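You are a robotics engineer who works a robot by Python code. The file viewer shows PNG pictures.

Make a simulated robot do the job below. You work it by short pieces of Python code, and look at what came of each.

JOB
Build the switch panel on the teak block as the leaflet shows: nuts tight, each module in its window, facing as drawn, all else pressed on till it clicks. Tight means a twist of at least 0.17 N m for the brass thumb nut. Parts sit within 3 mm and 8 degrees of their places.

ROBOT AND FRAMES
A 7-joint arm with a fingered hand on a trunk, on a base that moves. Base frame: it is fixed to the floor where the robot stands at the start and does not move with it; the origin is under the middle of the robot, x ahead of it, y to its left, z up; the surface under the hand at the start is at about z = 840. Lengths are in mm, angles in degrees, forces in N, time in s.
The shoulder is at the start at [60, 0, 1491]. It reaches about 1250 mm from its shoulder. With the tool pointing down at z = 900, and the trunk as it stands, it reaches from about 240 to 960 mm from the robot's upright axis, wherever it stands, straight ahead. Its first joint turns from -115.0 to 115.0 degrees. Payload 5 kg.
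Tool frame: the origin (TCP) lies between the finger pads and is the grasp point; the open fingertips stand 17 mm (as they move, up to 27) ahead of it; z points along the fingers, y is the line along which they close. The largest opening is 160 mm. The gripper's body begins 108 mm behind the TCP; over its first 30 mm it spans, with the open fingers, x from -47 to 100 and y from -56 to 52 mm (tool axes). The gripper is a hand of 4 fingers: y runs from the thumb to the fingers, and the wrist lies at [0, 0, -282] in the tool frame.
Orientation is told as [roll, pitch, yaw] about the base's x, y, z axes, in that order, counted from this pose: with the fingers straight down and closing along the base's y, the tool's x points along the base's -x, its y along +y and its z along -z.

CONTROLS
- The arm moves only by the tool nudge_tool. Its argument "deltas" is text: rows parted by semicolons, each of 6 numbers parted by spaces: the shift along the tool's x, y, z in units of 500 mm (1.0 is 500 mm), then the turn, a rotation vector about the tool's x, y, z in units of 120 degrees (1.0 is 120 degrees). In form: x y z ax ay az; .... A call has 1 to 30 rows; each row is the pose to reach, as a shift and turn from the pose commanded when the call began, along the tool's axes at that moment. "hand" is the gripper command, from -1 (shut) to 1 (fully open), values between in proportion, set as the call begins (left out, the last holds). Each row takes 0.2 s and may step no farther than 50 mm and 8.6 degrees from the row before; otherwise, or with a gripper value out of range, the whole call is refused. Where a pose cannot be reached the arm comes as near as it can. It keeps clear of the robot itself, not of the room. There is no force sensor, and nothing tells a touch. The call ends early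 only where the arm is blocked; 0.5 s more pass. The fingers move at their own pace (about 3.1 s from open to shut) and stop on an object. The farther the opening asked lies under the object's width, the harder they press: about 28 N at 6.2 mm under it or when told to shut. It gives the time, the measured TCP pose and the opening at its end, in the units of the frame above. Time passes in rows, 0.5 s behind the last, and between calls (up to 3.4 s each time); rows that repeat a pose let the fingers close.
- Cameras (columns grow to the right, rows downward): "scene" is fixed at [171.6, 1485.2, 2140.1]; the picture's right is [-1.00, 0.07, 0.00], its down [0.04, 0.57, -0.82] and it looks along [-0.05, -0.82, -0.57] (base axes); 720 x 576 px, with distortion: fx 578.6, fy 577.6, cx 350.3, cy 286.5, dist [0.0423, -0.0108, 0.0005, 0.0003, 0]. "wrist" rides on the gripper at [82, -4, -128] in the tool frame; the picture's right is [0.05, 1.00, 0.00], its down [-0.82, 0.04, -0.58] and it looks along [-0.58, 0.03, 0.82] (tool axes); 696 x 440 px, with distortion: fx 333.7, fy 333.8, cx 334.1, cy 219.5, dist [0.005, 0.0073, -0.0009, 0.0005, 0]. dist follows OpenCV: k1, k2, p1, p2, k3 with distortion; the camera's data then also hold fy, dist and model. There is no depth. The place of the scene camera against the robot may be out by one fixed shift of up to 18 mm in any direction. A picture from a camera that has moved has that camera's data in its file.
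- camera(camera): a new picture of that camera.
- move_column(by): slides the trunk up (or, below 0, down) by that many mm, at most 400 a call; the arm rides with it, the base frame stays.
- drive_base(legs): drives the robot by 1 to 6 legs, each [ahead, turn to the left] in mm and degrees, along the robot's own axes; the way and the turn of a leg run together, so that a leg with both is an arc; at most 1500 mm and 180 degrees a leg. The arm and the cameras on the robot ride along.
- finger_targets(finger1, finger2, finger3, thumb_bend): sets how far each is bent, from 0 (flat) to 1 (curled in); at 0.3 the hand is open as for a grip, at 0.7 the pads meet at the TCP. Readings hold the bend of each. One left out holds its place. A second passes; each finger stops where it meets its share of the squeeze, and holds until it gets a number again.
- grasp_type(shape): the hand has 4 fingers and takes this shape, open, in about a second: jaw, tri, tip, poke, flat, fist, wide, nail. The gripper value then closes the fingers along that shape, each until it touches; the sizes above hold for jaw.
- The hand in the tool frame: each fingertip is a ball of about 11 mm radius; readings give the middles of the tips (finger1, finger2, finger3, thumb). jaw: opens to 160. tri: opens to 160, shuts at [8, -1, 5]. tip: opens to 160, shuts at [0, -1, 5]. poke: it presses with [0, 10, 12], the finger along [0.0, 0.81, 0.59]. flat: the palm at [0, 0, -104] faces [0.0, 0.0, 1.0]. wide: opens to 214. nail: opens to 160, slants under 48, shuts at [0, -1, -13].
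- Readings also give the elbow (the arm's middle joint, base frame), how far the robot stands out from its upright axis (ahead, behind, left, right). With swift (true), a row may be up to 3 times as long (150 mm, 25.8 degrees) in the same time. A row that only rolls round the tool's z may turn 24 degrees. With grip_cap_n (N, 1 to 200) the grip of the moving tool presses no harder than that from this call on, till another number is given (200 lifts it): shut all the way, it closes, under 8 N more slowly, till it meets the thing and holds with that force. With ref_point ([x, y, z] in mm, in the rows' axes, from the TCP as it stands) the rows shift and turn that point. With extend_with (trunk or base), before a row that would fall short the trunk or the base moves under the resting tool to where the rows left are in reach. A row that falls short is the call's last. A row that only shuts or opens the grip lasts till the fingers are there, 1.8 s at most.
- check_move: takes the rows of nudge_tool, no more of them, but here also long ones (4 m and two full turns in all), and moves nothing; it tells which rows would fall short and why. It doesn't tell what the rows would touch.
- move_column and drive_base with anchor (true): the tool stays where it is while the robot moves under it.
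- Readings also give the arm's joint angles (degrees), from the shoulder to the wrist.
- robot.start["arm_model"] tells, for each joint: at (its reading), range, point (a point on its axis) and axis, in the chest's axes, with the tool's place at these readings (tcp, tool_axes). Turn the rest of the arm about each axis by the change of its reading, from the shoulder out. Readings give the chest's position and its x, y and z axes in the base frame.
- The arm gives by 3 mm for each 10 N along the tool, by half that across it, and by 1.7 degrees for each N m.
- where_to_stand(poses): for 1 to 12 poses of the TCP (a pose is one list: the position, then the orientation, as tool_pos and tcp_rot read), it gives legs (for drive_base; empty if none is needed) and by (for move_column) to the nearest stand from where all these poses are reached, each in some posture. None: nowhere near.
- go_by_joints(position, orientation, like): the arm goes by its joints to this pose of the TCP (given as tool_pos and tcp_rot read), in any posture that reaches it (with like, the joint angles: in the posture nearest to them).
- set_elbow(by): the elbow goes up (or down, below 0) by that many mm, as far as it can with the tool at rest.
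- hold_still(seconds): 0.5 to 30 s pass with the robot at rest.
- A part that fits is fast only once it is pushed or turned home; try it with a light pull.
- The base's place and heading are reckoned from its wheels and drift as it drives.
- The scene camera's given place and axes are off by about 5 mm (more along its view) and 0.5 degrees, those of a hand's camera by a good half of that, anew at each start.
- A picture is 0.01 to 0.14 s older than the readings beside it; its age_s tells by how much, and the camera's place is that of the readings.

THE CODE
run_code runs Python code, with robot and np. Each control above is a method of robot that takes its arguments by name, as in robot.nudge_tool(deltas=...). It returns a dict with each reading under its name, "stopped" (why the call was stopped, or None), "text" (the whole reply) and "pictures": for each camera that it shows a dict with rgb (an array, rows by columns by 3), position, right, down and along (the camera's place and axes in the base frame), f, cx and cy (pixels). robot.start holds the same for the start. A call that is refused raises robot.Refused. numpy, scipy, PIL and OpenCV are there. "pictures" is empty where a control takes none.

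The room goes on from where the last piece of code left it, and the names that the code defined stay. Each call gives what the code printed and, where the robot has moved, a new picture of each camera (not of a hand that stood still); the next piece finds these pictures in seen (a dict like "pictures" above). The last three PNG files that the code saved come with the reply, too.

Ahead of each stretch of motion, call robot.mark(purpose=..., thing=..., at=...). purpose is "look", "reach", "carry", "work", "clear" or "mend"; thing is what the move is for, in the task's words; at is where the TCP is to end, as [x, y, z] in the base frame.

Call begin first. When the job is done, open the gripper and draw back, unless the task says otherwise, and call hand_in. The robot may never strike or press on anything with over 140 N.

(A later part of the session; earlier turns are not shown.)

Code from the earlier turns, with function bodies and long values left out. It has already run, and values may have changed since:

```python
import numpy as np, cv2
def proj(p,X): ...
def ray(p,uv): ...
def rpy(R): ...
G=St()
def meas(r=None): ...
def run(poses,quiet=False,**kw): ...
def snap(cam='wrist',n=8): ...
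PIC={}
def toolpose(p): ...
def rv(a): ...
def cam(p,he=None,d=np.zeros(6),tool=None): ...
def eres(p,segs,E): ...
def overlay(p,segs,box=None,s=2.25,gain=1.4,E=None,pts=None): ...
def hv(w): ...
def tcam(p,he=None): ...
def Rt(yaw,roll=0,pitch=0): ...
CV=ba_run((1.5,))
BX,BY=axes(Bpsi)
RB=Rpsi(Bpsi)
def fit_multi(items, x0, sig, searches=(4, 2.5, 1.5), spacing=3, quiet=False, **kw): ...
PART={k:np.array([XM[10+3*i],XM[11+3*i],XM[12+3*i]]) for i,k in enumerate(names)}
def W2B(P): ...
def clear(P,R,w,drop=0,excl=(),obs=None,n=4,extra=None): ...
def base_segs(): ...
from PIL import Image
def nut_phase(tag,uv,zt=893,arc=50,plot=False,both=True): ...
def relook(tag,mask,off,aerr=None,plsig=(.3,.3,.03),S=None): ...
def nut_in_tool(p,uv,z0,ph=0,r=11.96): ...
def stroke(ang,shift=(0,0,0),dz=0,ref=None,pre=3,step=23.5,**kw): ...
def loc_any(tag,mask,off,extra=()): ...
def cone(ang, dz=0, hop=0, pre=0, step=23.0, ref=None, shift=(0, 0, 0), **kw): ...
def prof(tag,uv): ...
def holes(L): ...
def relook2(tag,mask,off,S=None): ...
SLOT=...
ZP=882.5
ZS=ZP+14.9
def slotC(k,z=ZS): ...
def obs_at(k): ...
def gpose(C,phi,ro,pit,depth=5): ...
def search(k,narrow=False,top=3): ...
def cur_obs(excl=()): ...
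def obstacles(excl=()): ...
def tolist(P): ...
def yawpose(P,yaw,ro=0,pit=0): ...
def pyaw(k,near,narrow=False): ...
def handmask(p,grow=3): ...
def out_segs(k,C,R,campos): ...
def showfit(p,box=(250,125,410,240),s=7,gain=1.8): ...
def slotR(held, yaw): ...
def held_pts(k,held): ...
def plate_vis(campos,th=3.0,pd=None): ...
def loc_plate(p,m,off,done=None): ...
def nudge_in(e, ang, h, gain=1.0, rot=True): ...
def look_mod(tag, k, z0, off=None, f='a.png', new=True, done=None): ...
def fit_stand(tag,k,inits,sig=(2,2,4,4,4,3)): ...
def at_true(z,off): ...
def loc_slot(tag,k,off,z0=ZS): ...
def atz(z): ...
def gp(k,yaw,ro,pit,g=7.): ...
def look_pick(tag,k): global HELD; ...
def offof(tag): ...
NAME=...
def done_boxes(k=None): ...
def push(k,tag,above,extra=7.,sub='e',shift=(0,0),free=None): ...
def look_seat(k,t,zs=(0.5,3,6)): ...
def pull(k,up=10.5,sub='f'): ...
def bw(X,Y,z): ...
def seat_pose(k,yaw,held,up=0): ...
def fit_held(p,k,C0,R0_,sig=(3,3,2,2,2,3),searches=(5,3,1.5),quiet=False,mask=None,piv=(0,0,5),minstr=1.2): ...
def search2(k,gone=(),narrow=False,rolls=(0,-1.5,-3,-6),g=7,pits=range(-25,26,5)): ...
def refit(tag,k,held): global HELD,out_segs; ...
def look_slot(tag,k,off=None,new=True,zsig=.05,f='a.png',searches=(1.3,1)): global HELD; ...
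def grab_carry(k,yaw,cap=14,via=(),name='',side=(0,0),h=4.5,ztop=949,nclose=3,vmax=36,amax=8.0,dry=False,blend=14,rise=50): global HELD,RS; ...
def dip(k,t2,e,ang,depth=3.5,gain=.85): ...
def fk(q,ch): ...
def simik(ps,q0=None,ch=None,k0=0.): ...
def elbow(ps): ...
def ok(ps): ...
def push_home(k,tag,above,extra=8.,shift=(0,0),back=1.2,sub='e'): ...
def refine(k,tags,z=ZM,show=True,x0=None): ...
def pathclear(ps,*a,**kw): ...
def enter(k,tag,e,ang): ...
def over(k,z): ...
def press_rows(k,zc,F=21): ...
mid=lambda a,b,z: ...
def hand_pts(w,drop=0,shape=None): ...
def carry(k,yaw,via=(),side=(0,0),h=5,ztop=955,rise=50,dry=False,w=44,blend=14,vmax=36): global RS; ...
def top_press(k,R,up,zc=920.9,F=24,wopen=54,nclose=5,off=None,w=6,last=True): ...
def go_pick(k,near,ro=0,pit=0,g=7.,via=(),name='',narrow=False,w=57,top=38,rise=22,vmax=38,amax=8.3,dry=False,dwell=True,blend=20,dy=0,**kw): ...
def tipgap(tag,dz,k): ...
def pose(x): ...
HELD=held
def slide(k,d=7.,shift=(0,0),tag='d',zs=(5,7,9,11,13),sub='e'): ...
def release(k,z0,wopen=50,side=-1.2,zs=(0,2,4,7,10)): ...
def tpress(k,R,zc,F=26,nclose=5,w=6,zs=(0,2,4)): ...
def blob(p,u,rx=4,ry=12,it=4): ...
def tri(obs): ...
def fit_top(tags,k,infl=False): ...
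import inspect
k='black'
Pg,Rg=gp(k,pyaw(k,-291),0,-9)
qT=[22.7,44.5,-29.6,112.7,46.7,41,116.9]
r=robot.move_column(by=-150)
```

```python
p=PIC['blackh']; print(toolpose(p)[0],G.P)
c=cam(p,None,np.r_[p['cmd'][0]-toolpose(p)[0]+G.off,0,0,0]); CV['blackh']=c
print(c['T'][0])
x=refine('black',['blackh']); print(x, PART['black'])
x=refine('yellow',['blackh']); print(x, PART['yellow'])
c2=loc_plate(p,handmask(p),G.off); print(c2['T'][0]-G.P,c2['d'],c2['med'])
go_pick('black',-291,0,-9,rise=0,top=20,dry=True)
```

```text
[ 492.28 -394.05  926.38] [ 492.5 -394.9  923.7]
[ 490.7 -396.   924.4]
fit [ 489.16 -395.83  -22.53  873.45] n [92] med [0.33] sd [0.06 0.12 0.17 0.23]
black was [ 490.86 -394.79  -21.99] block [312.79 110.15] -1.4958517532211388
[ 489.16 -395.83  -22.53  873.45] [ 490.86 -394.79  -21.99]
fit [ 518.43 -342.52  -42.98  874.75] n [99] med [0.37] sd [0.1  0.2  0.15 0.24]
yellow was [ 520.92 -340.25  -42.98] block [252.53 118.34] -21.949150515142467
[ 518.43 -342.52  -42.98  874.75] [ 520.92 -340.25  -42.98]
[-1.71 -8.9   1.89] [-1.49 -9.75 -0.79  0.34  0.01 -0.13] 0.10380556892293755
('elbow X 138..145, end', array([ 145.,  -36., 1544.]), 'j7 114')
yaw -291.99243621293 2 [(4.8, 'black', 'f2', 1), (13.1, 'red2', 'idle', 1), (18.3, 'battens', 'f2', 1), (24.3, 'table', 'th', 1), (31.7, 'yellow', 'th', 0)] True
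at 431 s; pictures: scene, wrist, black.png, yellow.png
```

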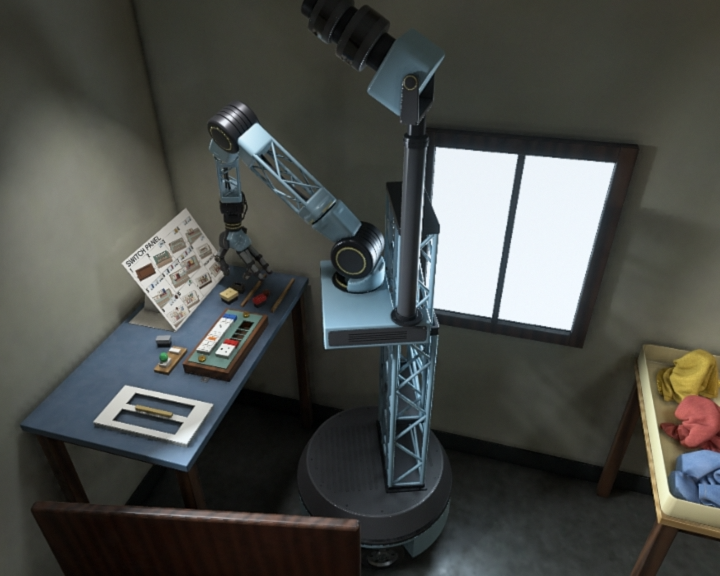

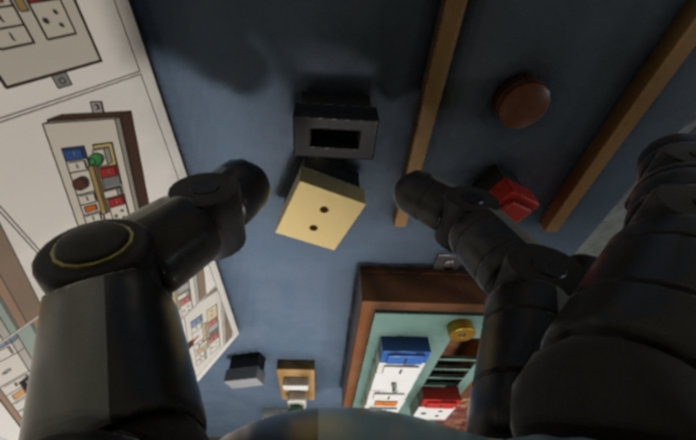

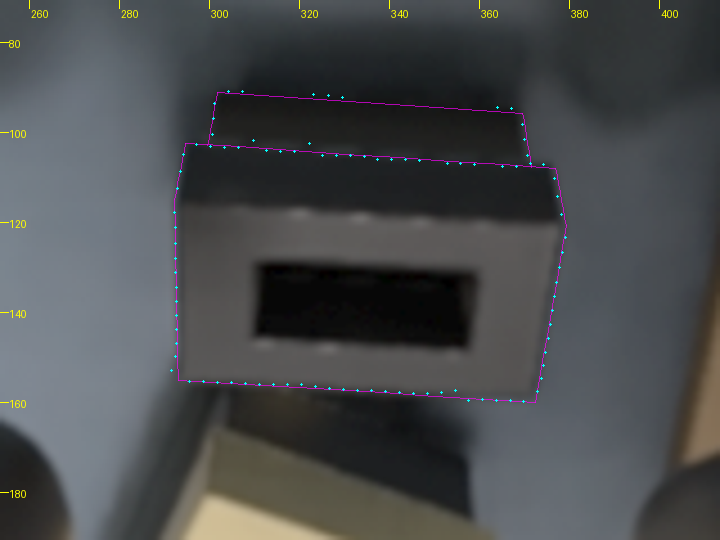

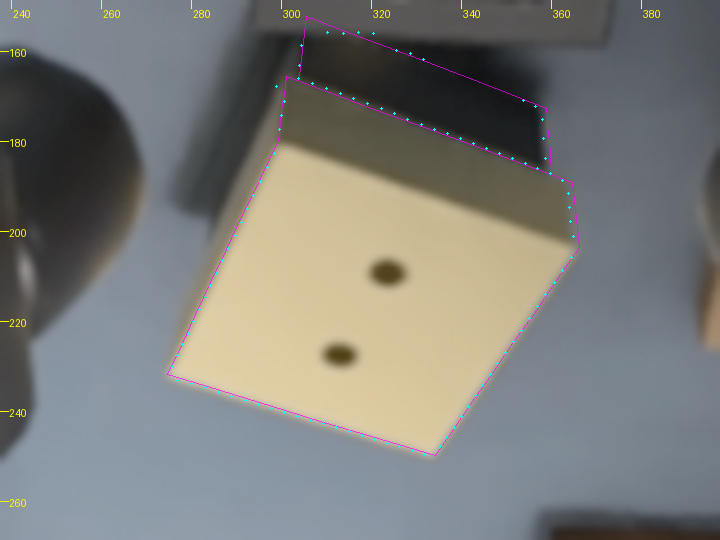

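```python
G.R=Rg.copy(); G.off=np.array([-0.2,-0.1,1.0]); PART['black'][2]=-22.2
go_pick('black',-291,0,-9,rise=0,top=20,vmax=18)
```

```text
('elbow X 134..146, end', array([ 146.,  -36., 1544.]), 'j7 113')
yaw -292.2 4 [(4.8, 'black', 'f2', 3), (12.9, 'red2', 'idle', 3), (18.3, 'battens', 'f2', 3), (24.3, 'table', 'th', 3), (25.9, 'yellow', 'th', 2)] True
t=432.8 pos [489.3, -394.8, 882.5] rot [0.1, -8.9, 67.8] w 56.6 err [-1.3  0.2  2.3] aerr [-0.1  0.1  0. ] stopped None
black in tool [ 0.28 -1.32  7.74] err [-0.33 -1.02  0.77] dyaw 0.0 med 0.25 | top vs pinch (world) [ 1.11  0.03 -2.71]
at 433 s; pictures: scene, wrist, a.png
```

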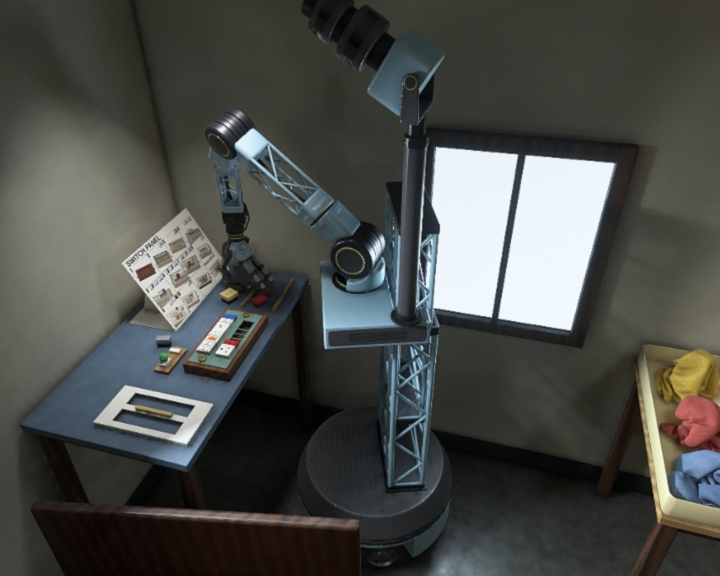

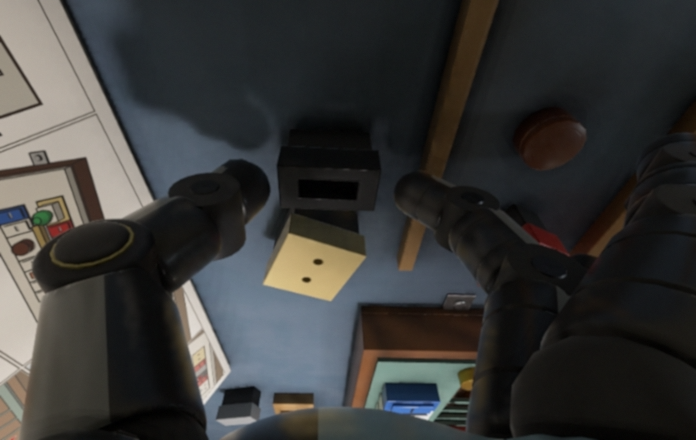

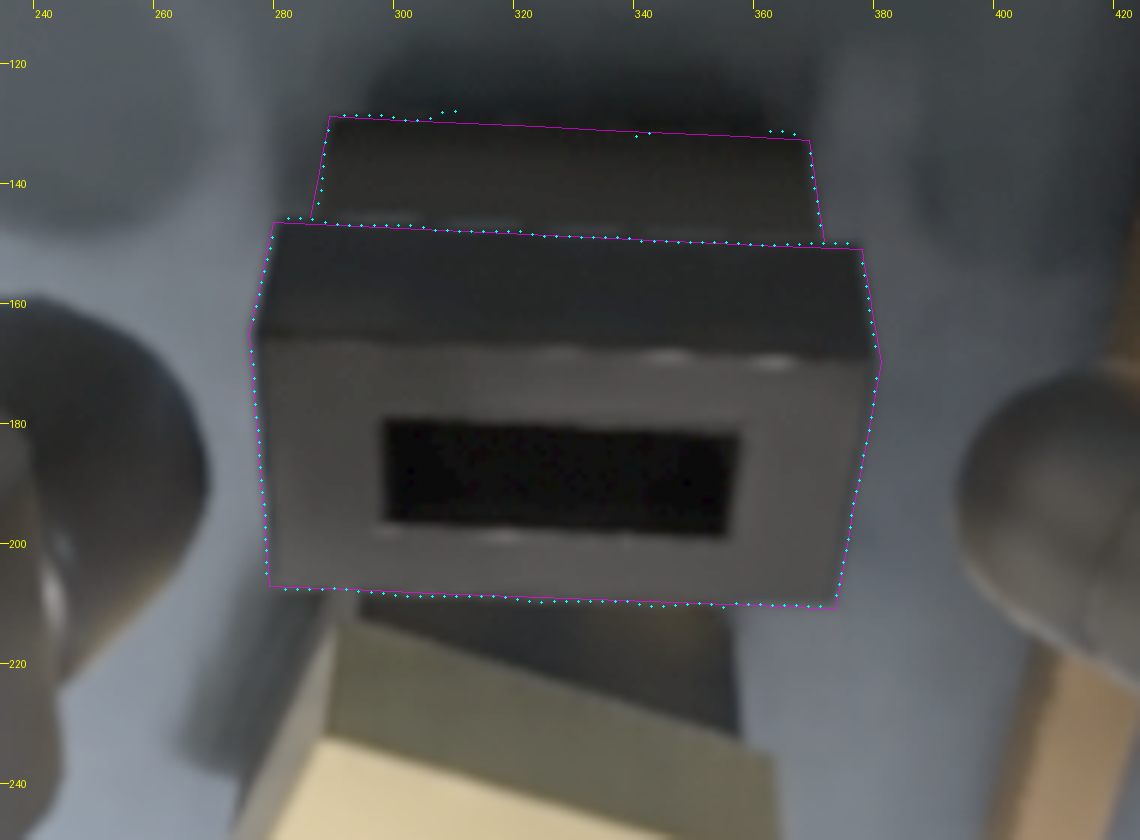

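```python
t=tcam(PIC['blacka'])
def onplane(c,uv,C,Rm_,z=0):
    d=ray(c,uv); o=c['position']; n=Rm_[:,2]; s=((C+n*z-o)@n)/(d@n); return Rm_.T@(o+s*d-C)
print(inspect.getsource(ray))
for uv in[(298.3,179.3),(358.2,181.8),(355.7,199),(298.5,196.3)]: print(onplane(t,np.array(uv),*HELD))
print(HELD)
G.off=np.array([-1.2,-0.6,1.0])
grab_carry('black',-291,name=NAME['black'],h=4.5,side=(0.8,0),dry=True)
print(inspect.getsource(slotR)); print(SLOT)
```

```text
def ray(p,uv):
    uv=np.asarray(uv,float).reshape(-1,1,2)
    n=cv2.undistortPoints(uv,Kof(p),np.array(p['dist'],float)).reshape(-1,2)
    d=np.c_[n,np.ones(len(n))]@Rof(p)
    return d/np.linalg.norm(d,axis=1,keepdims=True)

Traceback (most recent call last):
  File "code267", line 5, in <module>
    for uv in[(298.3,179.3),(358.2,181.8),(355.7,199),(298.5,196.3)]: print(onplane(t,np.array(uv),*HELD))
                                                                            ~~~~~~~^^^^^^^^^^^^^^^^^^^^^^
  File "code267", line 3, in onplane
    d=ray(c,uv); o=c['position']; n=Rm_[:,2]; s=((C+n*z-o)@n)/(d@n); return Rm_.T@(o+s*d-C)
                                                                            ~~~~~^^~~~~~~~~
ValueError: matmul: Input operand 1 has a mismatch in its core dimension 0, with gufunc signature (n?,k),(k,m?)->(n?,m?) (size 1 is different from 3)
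at 433 s; pictures: none, as the robot has not moved
```

```python
def onplane(c,uv,C,Rm_,z=0):
    d=ray(c,uv)[0]; o=np.array(c['position']); n=Rm_[:,2]; s=((C+n*z-o)@n)/(d@n); return Rm_.T@(o+s*d-C)
for uv in[(298.3,179.3),(358.2,181.8),(355.7,199),(298.5,196.3)]: print(onplane(t,np.array(uv),*HELD))
print(HELD)
G.off=np.array([-1.2,-0.6,1.0])
grab_carry('black',-291,name=NAME['black'],h=4.5,side=(0.8,0),dry=True)
print(SLOT)
```

```text
[ 5.17 13.57  0.  ]
[  5.22 -13.55   0.  ]
[ -5.08 -13.44   0.  ]
[-4.87 13.68 -0.  ]
(array([ 0.28, -1.32,  7.74]), array([[ 0.99, -0.  , -0.16],
       [-0.  , -1.  ,  0.01],
       [-0.16, -0.01, -0.99]]))
('elbow X -10..142, end', array([  -7., -160., 1648.]), 'j7 127')
14 [(3.5, 'red1', 'held', 12), (4.5, 'block', 'held', 13), (7.3, 'blue', 'held', 8), (7.3, 'w4', 'held', 9), (9.2, 'red2', 'idle', 0)] True
at seat [(-3.5, 'w3', 'th'), (2.7, 'block', 'th'), (2.9, 'reg', 'th'), (3.2, 'orange', 'th')]
{'w1': (-89.25, 34), 'w2': (-63.75, 34), 'orange': (-38.25, 34), 'w3': (-12.75, 34), 'reg': (25.5, 34), 'w4': (63.75, 34), 'blue': (89.25, 34), 'pin3': (-76.5, -34), 'red1': (-38.25, -34), 'black': (-12.75, -34), 'grey': (12.75, -34), 'red2': (38.25, -34), 'yellow': (76.5, -34)}
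at 433 s; pictures: scene, wrist
```

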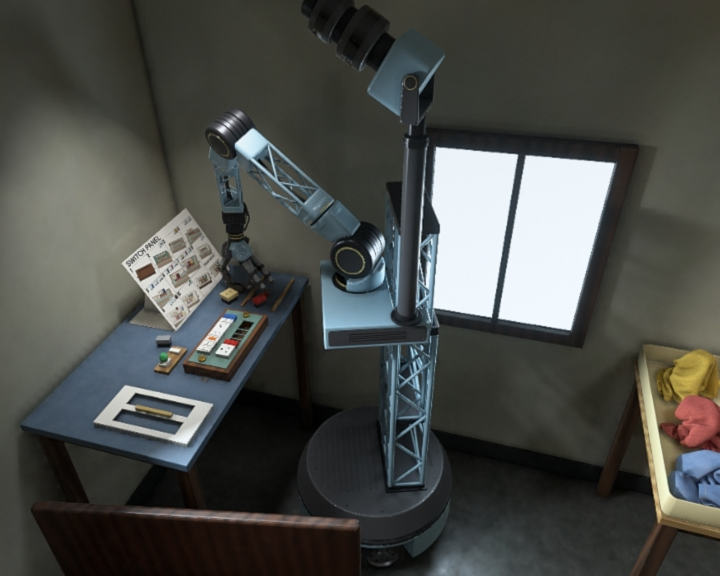

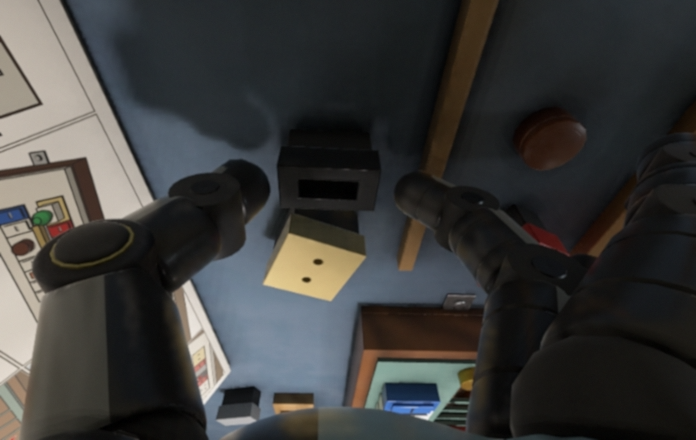

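```python
c,e,ang=grab_carry('black',-291,name=NAME['black'],h=4.5,side=(1.5,0),ztop=951)
```

```text
('elbow X -10..142, end', array([  -7., -160., 1648.]), 'j7 127')
14 [(4.2, 'red1', 'held', 12), (4.5, 'block', 'held', 13), (9.2, 'red2', 'idle', 0), (9.3, 'blue', 'held', 8), (9.3, 'w4', 'held', 9)] True
t=437.1 pos [472.5, -41.8, 930.7] rot [0.3, -9.3, 68.8] w 40.9 err [0.1 0.9 2.8] aerr [ 0.1 -0.1 -0.1] stopped None
[[29.9, 94.9, 5.4], [0.2, 30.0, 5.4], [-29.7, 95.9, 4.3], [-0.2, -33.2, 4.4]]
in grip [0.68 0.12 7.12] expected [0.61 0.2  6.98] turned [0.08 1.78 0.19] sd [0.08 0.05 0.13 0.24 0.13 0.15]
blackb held [0.67 0.08 7.13] (0.13) | bottom vs window [1.89 0.17 5.43] tilt [ 0.14 -1.73 -0.31] | true-cmd [-0.98  0.05  2.08] med 0.09 n 279
at 437 s; pictures: scene, wrist, b.png, a.png
```

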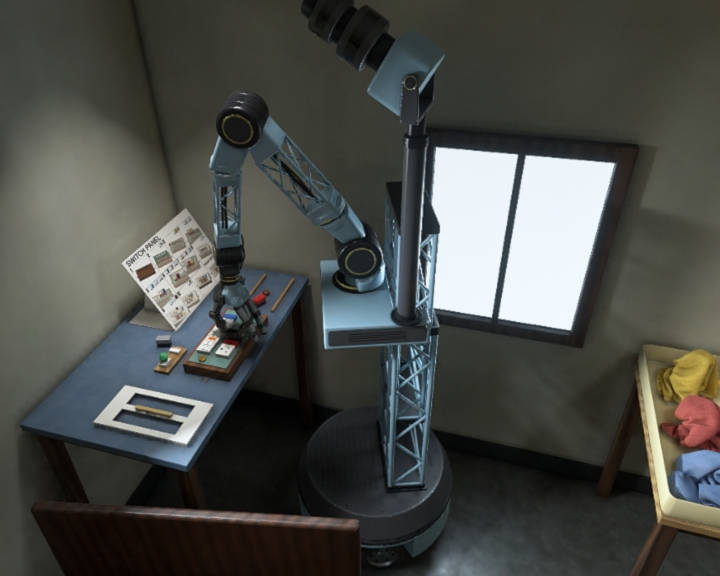

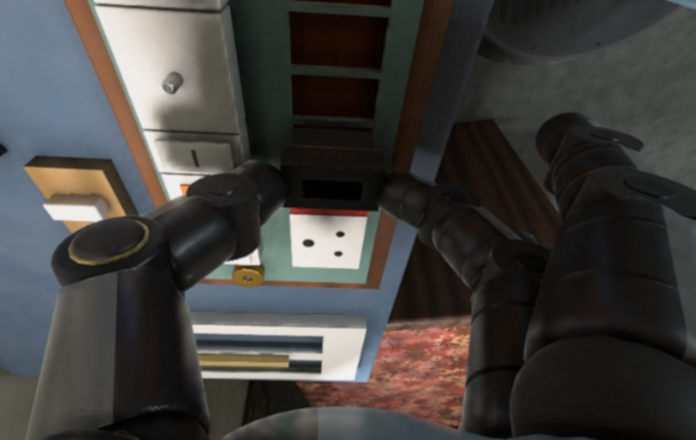

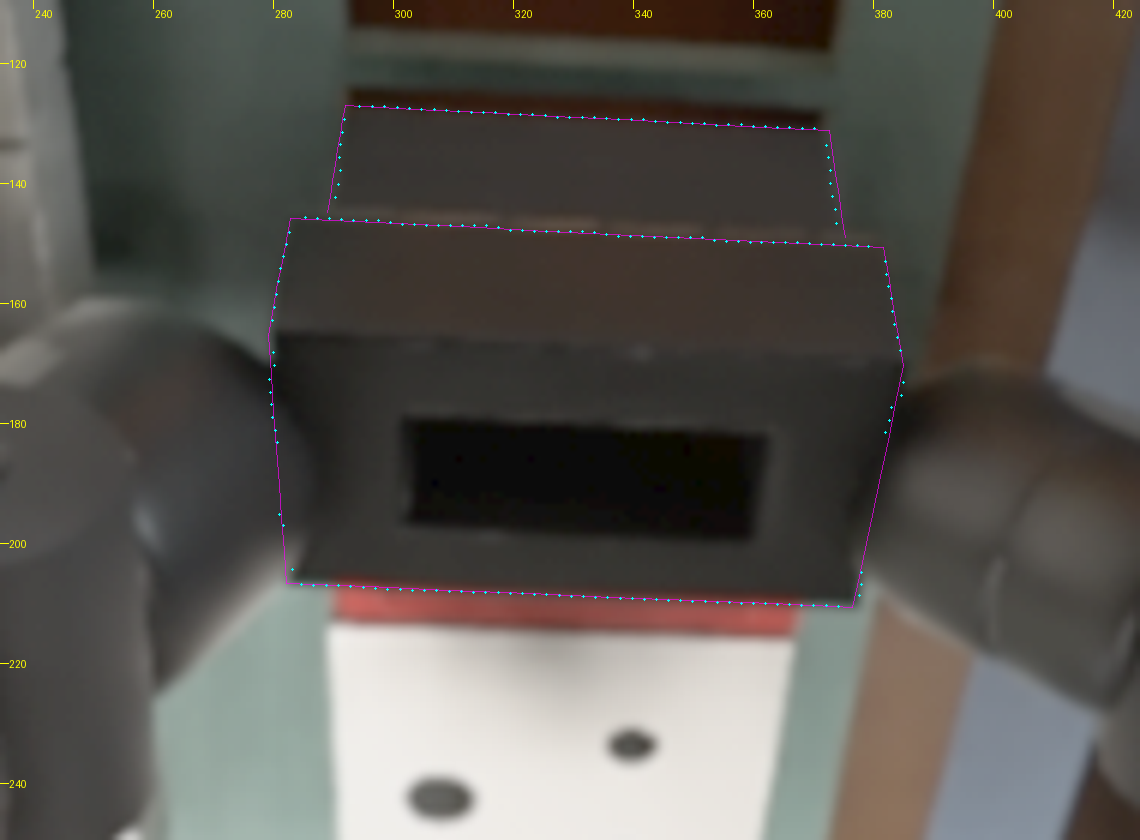

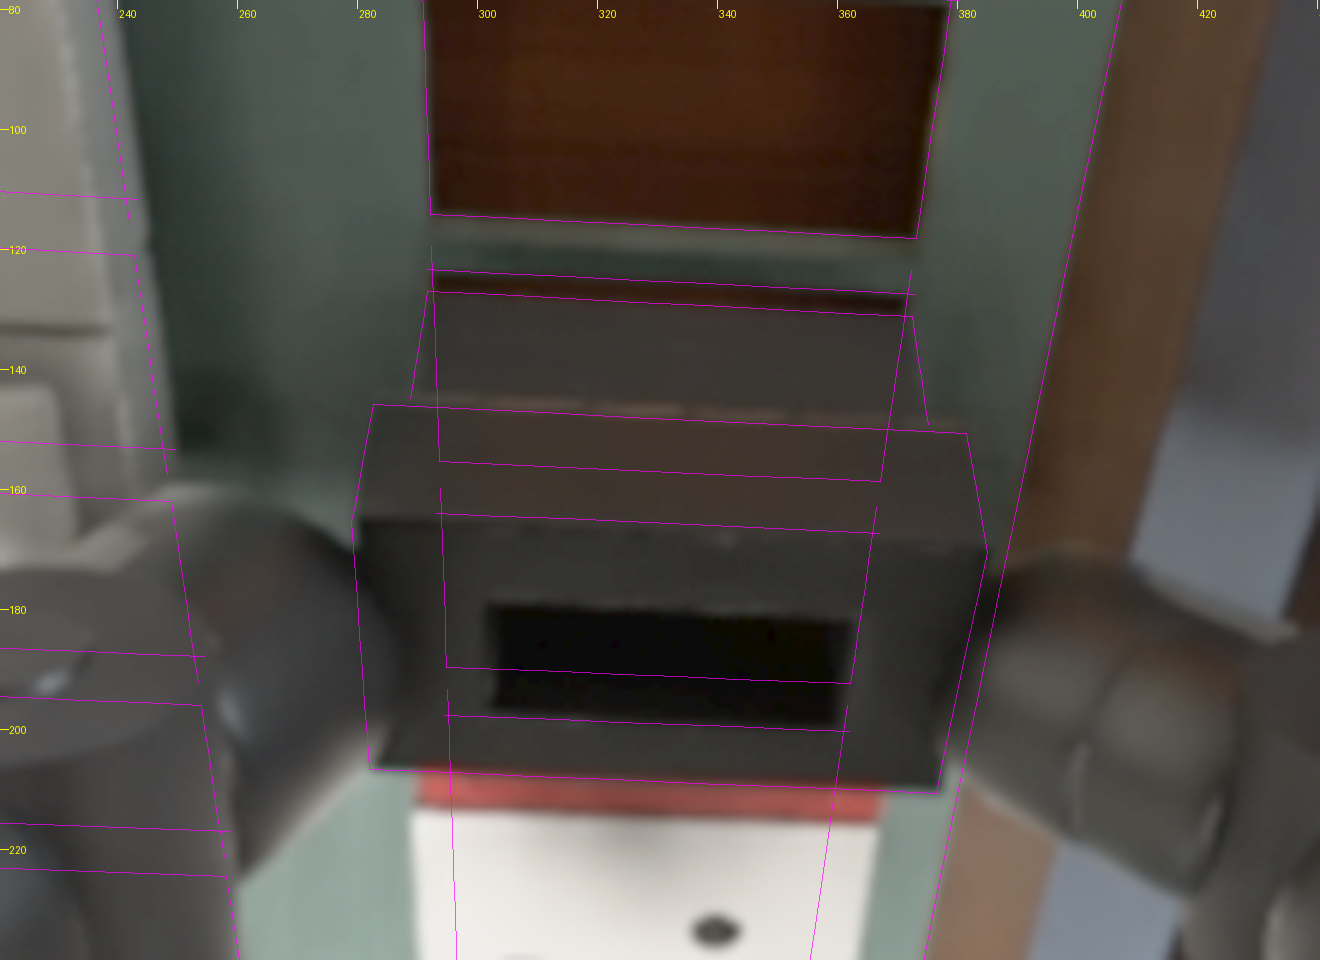

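```python
x=enter('black','blackb',e,ang); print(x)
```

```text
blackc held [0.72 0.13 7.15] (0.16) | bottom vs window [0.74 0.78 2.32] tilt [-0.37 -0.15 -0.11] | true-cmd [-0.18 -0.94  2.62] med 0.11 n 257
blackd true [471.32 -41.64 921.63] true-cmd [-0.93 -0.48  3.2 ] med 0.14
bottom if unshifted [ 0.11 -0.43 -2.93]
blackd black offset [ 3.87 -1.24] above seat 21.28 tilt [-0.    0.    0.15] sd [0.11 0.05 0.21 0.43 0.84 0.33]
give [-0.16 -0.86  0.57]
[  3.87  -1.24 918.68  -0.     0.     0.15]
at 439 s; pictures: scene, wrist, a.png
```

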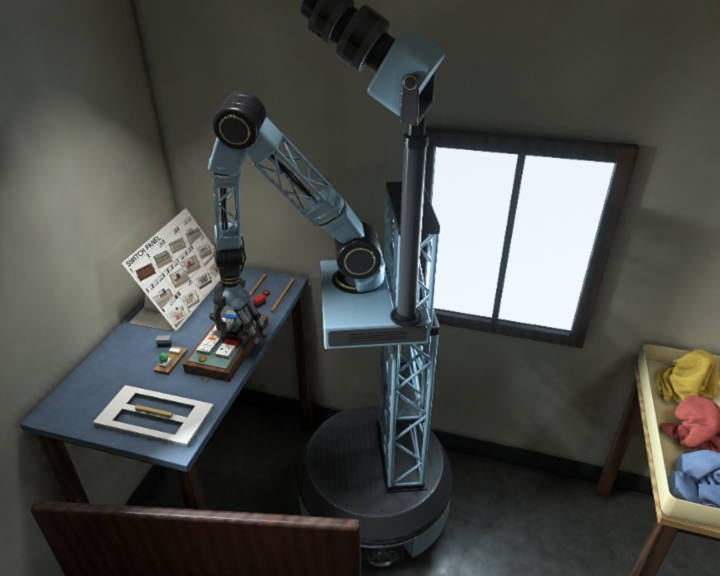

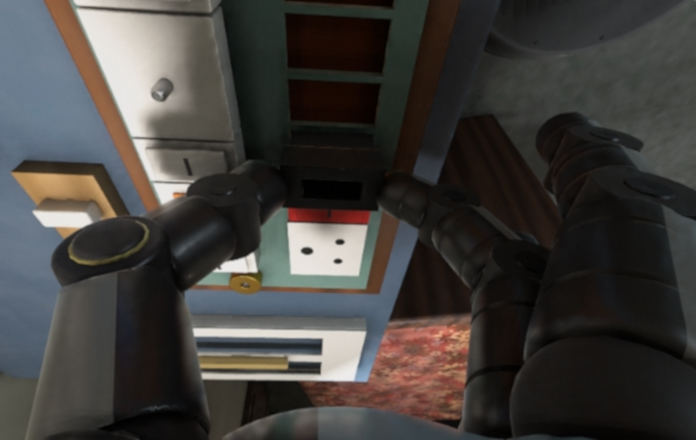

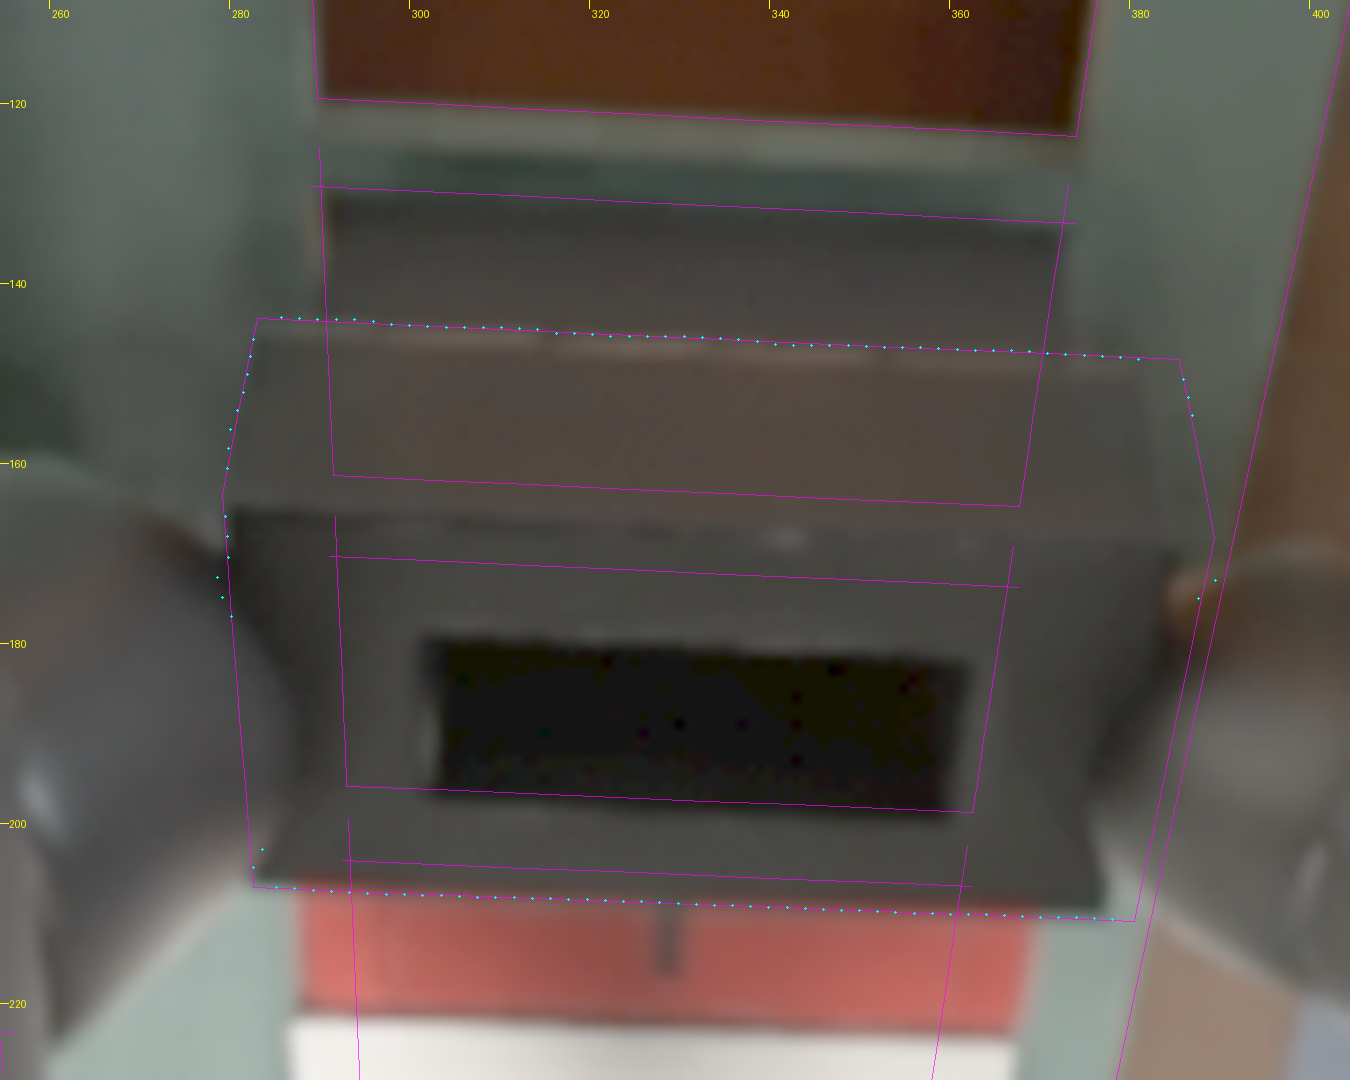

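```python
def fit_black(tag,zs=(0,3,6,17),sig=(.8,1,4,2,1.5,1)):
    c=CV[tag]; p=PIC[tag]
    def sf(x):
        C=slotC('black',x[2])+x[0]*BX+x[1]*BY; Q=rv(RB@x[3:])@RB; P=lambda a,b,z=0:C+Q@[a,b,z]
        a,b=5.1,13.56; A,B=12.35,23.05
        return [(P(-a,-b),P(-a,b)),(P(a,-b),P(a,b)),(P(-a,-b),P(a,-b)),(P(-a,b),P(a,b)),(P(-A,-B),P(-A,B)),(P(A,-B),P(A,B)),(P(-A,-B),P(A,-B)),(P(-A,B),P(A,B))]
    best=None
    for z in zs:
        x=fit_multi([(c,handmask(p,2),lambda x:(sf(x),[]))],[0,0,ZS+z,0,0,0],sig,searches=(4,2.5,1.5),spacing=1.5,quiet=True,minstr=1.2)
        r=np.abs(eres(c,sf(x),G.E[0])); sc=(G.E[0][r<.5,6]).sum()
        if best is None or sc>best[0]: best=(sc,x,G.E[0],G.sd)
    x=best[1]; print(tag,'pocket fit: offset',x[:2],'above seat %.2f'%(x[2]-ZS),'tilt',x[3:],'sd',best[3])
    u=proj(c,slotC('black',ZP+8)); overlay(c,c['S']+sf(x),(u[0]-75,u[1]-50,u[0]+75,u[1]+70),9,2.6,E=best[2]).save('a.png'); return x
fit_black('blackd')
print(tipgap('blackd',15,'black'))
slide('black',15,shift=(0,0.2),zs=(2,4,6))
fit_black('blacke')
```

```text
blackd pocket fit: offset [ 0.66 -0.88] above seat 17.76 tilt [-0.51  0.85  0.66] sd [0.27 0.05 0.32 0.59 0.23 0.47]
[(np.float64(72.5), 'red1'), (np.float64(4.3), 'red1'), (np.float64(62.9), 'red1'), (np.float64(-0.0), 'w3')]
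t=439.5 pos [472.4, -39.5, 907.4] rot [0.5, -10.3, 68.9] w 41.3 err [-0.   1.7  4. ] aerr [ 0.1  0.  -0.2] stopped None
[[29.9, 94.9, 5.4], [0.2, 30.0, 5.4], [-29.7, 95.9, 4.3], [-0.2, -33.2, 4.4]]
blacke true [471.93 -41.57 908.15] true-cmd [-0.5  -0.34  4.72] med 0.14
force about 5 N
blacke black offset [ 1.09 -0.38] above seat 6.55 tilt [-0.99  1.47  0.52] sd [0.12 0.05 0.18 0.48 0.73 0.36]
blacke pocket fit: offset [-0.73 -0.88] above seat 4.42 tilt [ 1.23  3.46 -1.17] sd [0.26 0.05 0.31 0.51 0.24 0.39]
at 440 s; pictures: scene, wrist, a.png
```

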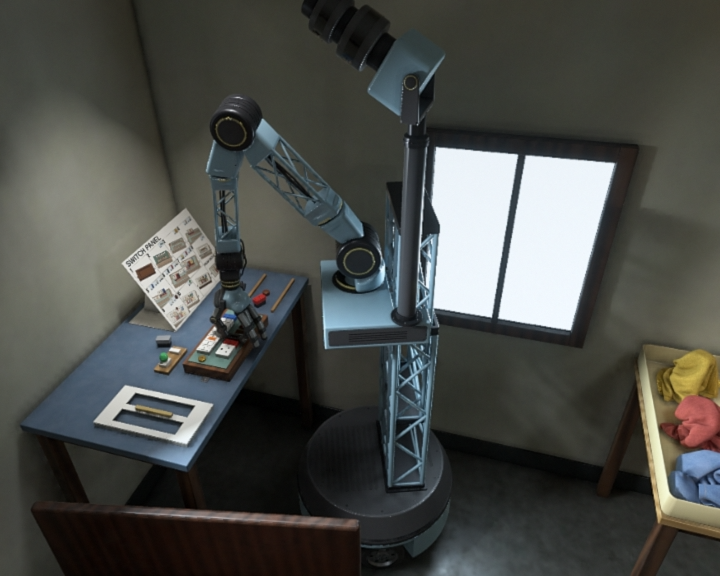

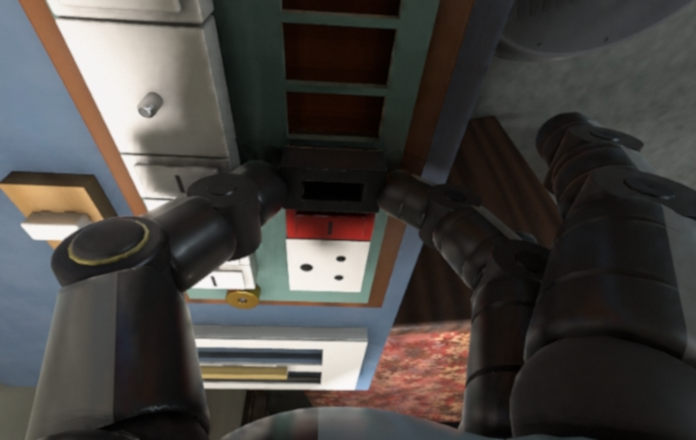

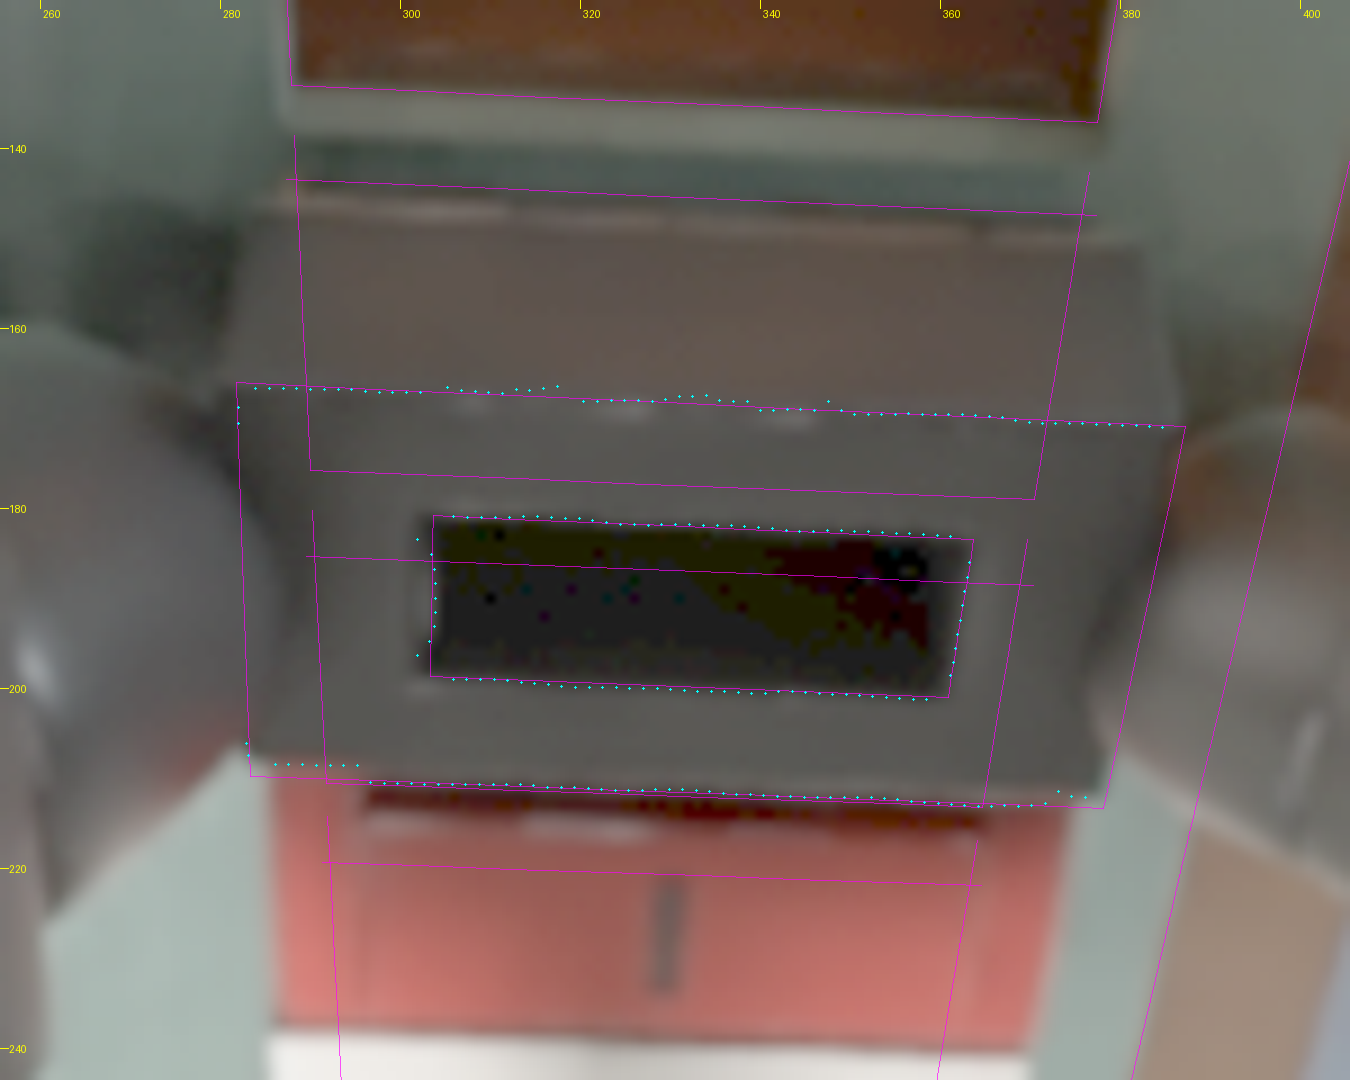

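```python
x=release('black',928,wopen=50,side=-1.2); fit_black('blackr',zs=(0,2,4,6,8))
```

```text
blackr true [470.51 -40.79 929.04] true-cmd [-0.81  0.01  2.04] med 0.11
blackr black offset [ 0.3  -0.35] above seat 5.89 tilt [-0.6  -0.28  0.44] sd [0.14 0.04 0.16 0.44 0.78 0.27]
blackr pocket fit: offset [ 0.72 -0.41] above seat 6.01 tilt [-0.66  2.48  0.35] sd [0.13 0.04 0.18 0.46 0.21 0.29]
at 441 s; pictures: scene, wrist, a.png
```

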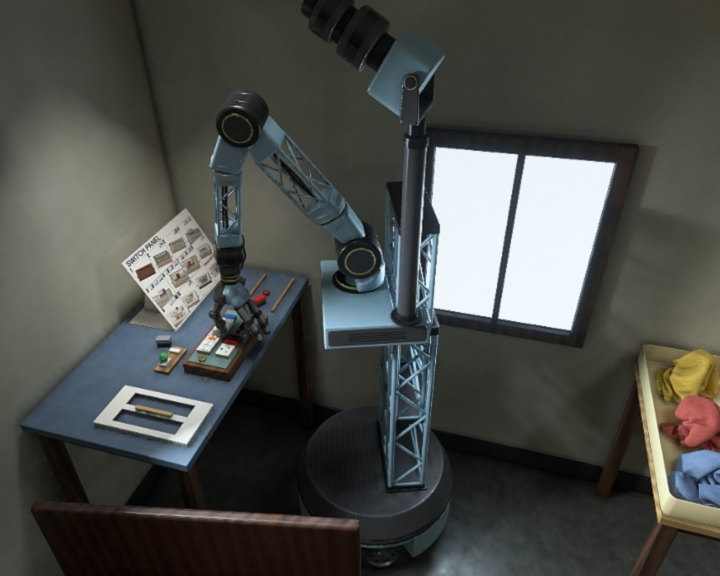

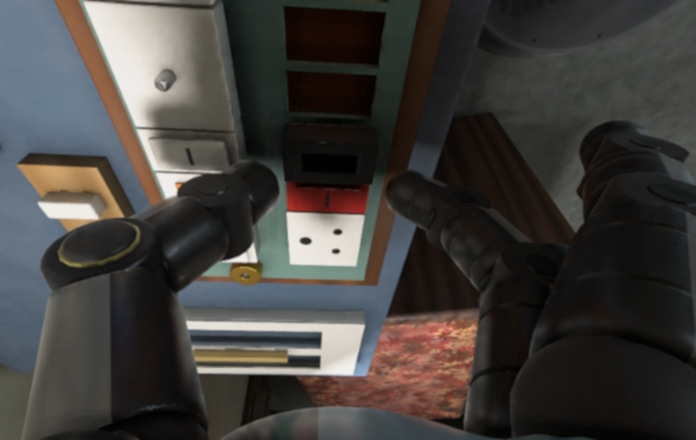

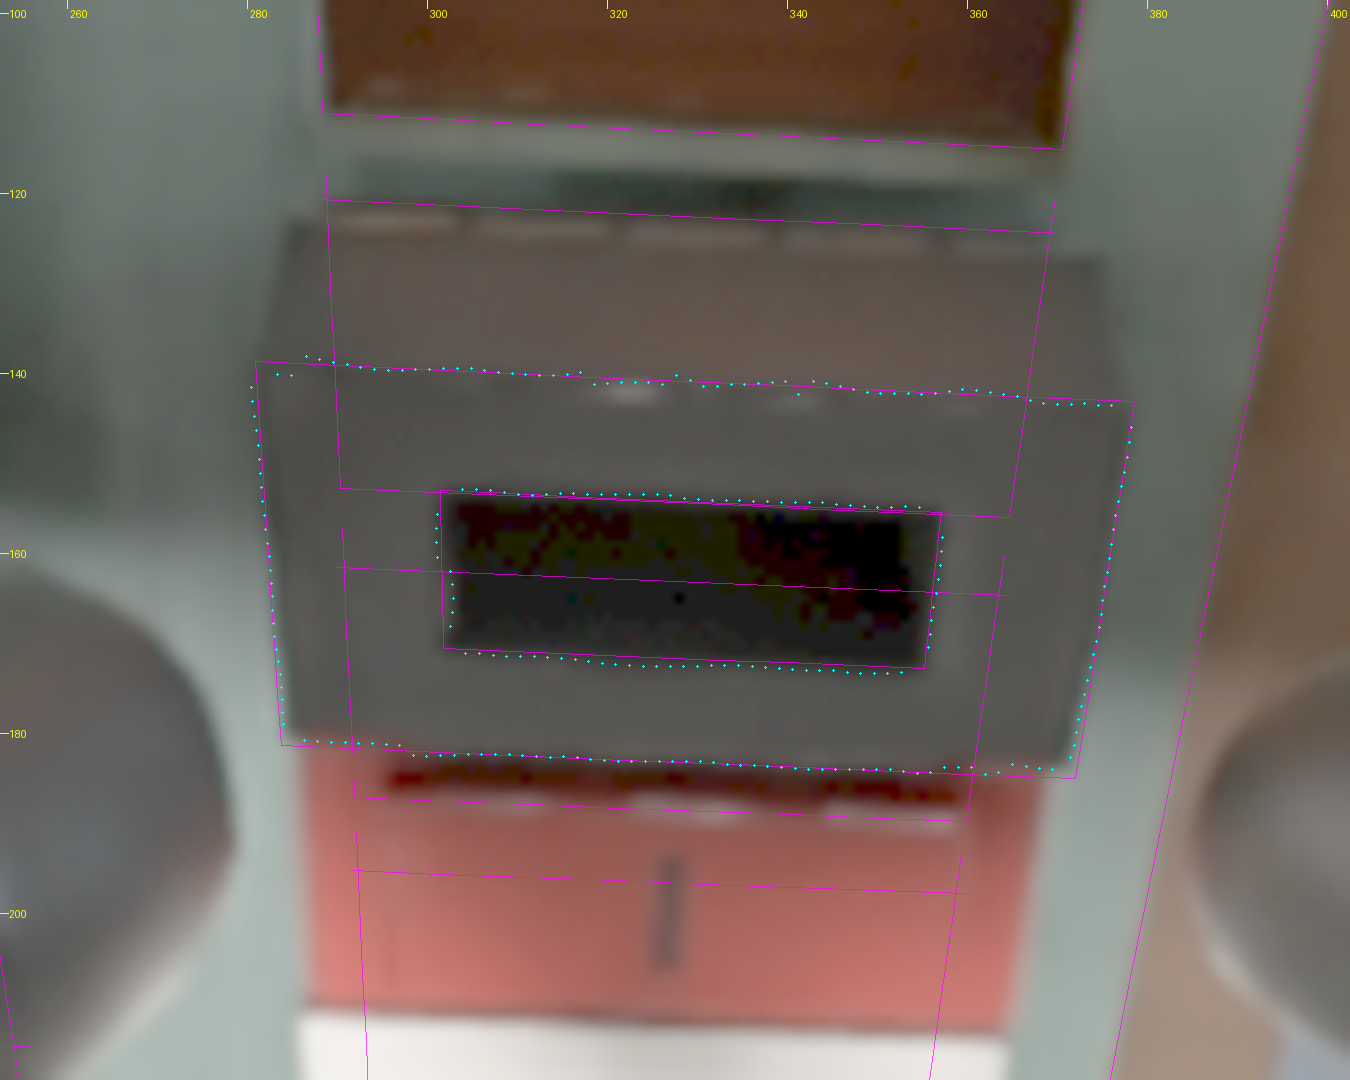

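```python
x=tpress('black',Rt(-291),917.0,F=28); fit_black('blackt',zs=(0,2,4))
```

```text
t=443.3 pos [475.4, -40.9, 916.8] rot [-1.2, -0.1, 69.1] w 8.1 err [ 2.4  0.6 11.4] aerr [-0.3 -1.2  0.1] stopped None
[[31.1, 104.7, -1.0], [-1.0, 5.5, 3.3], [-29.8, 104.7, -0.2], [-0.3, -13.1, 0.9]]
blackt true [475.94 -42.34 916.25] true-cmd [ 2.92 -0.8  10.83] med 0.09
force about 29 N
blackt black offset [0.5  0.78] above seat 2.28 tilt [-3.28 -0.96 -1.38] sd [0.23 0.06 0.31 1.05 0.92 0.44]
blackt pocket fit: offset [0.34 0.61] above seat 2.78 tilt [-1.98  0.59 -0.52] sd [0.13 0.05 0.28 1.2  1.02 0.54]
at 443 s; pictures: scene, wrist, a.png
```

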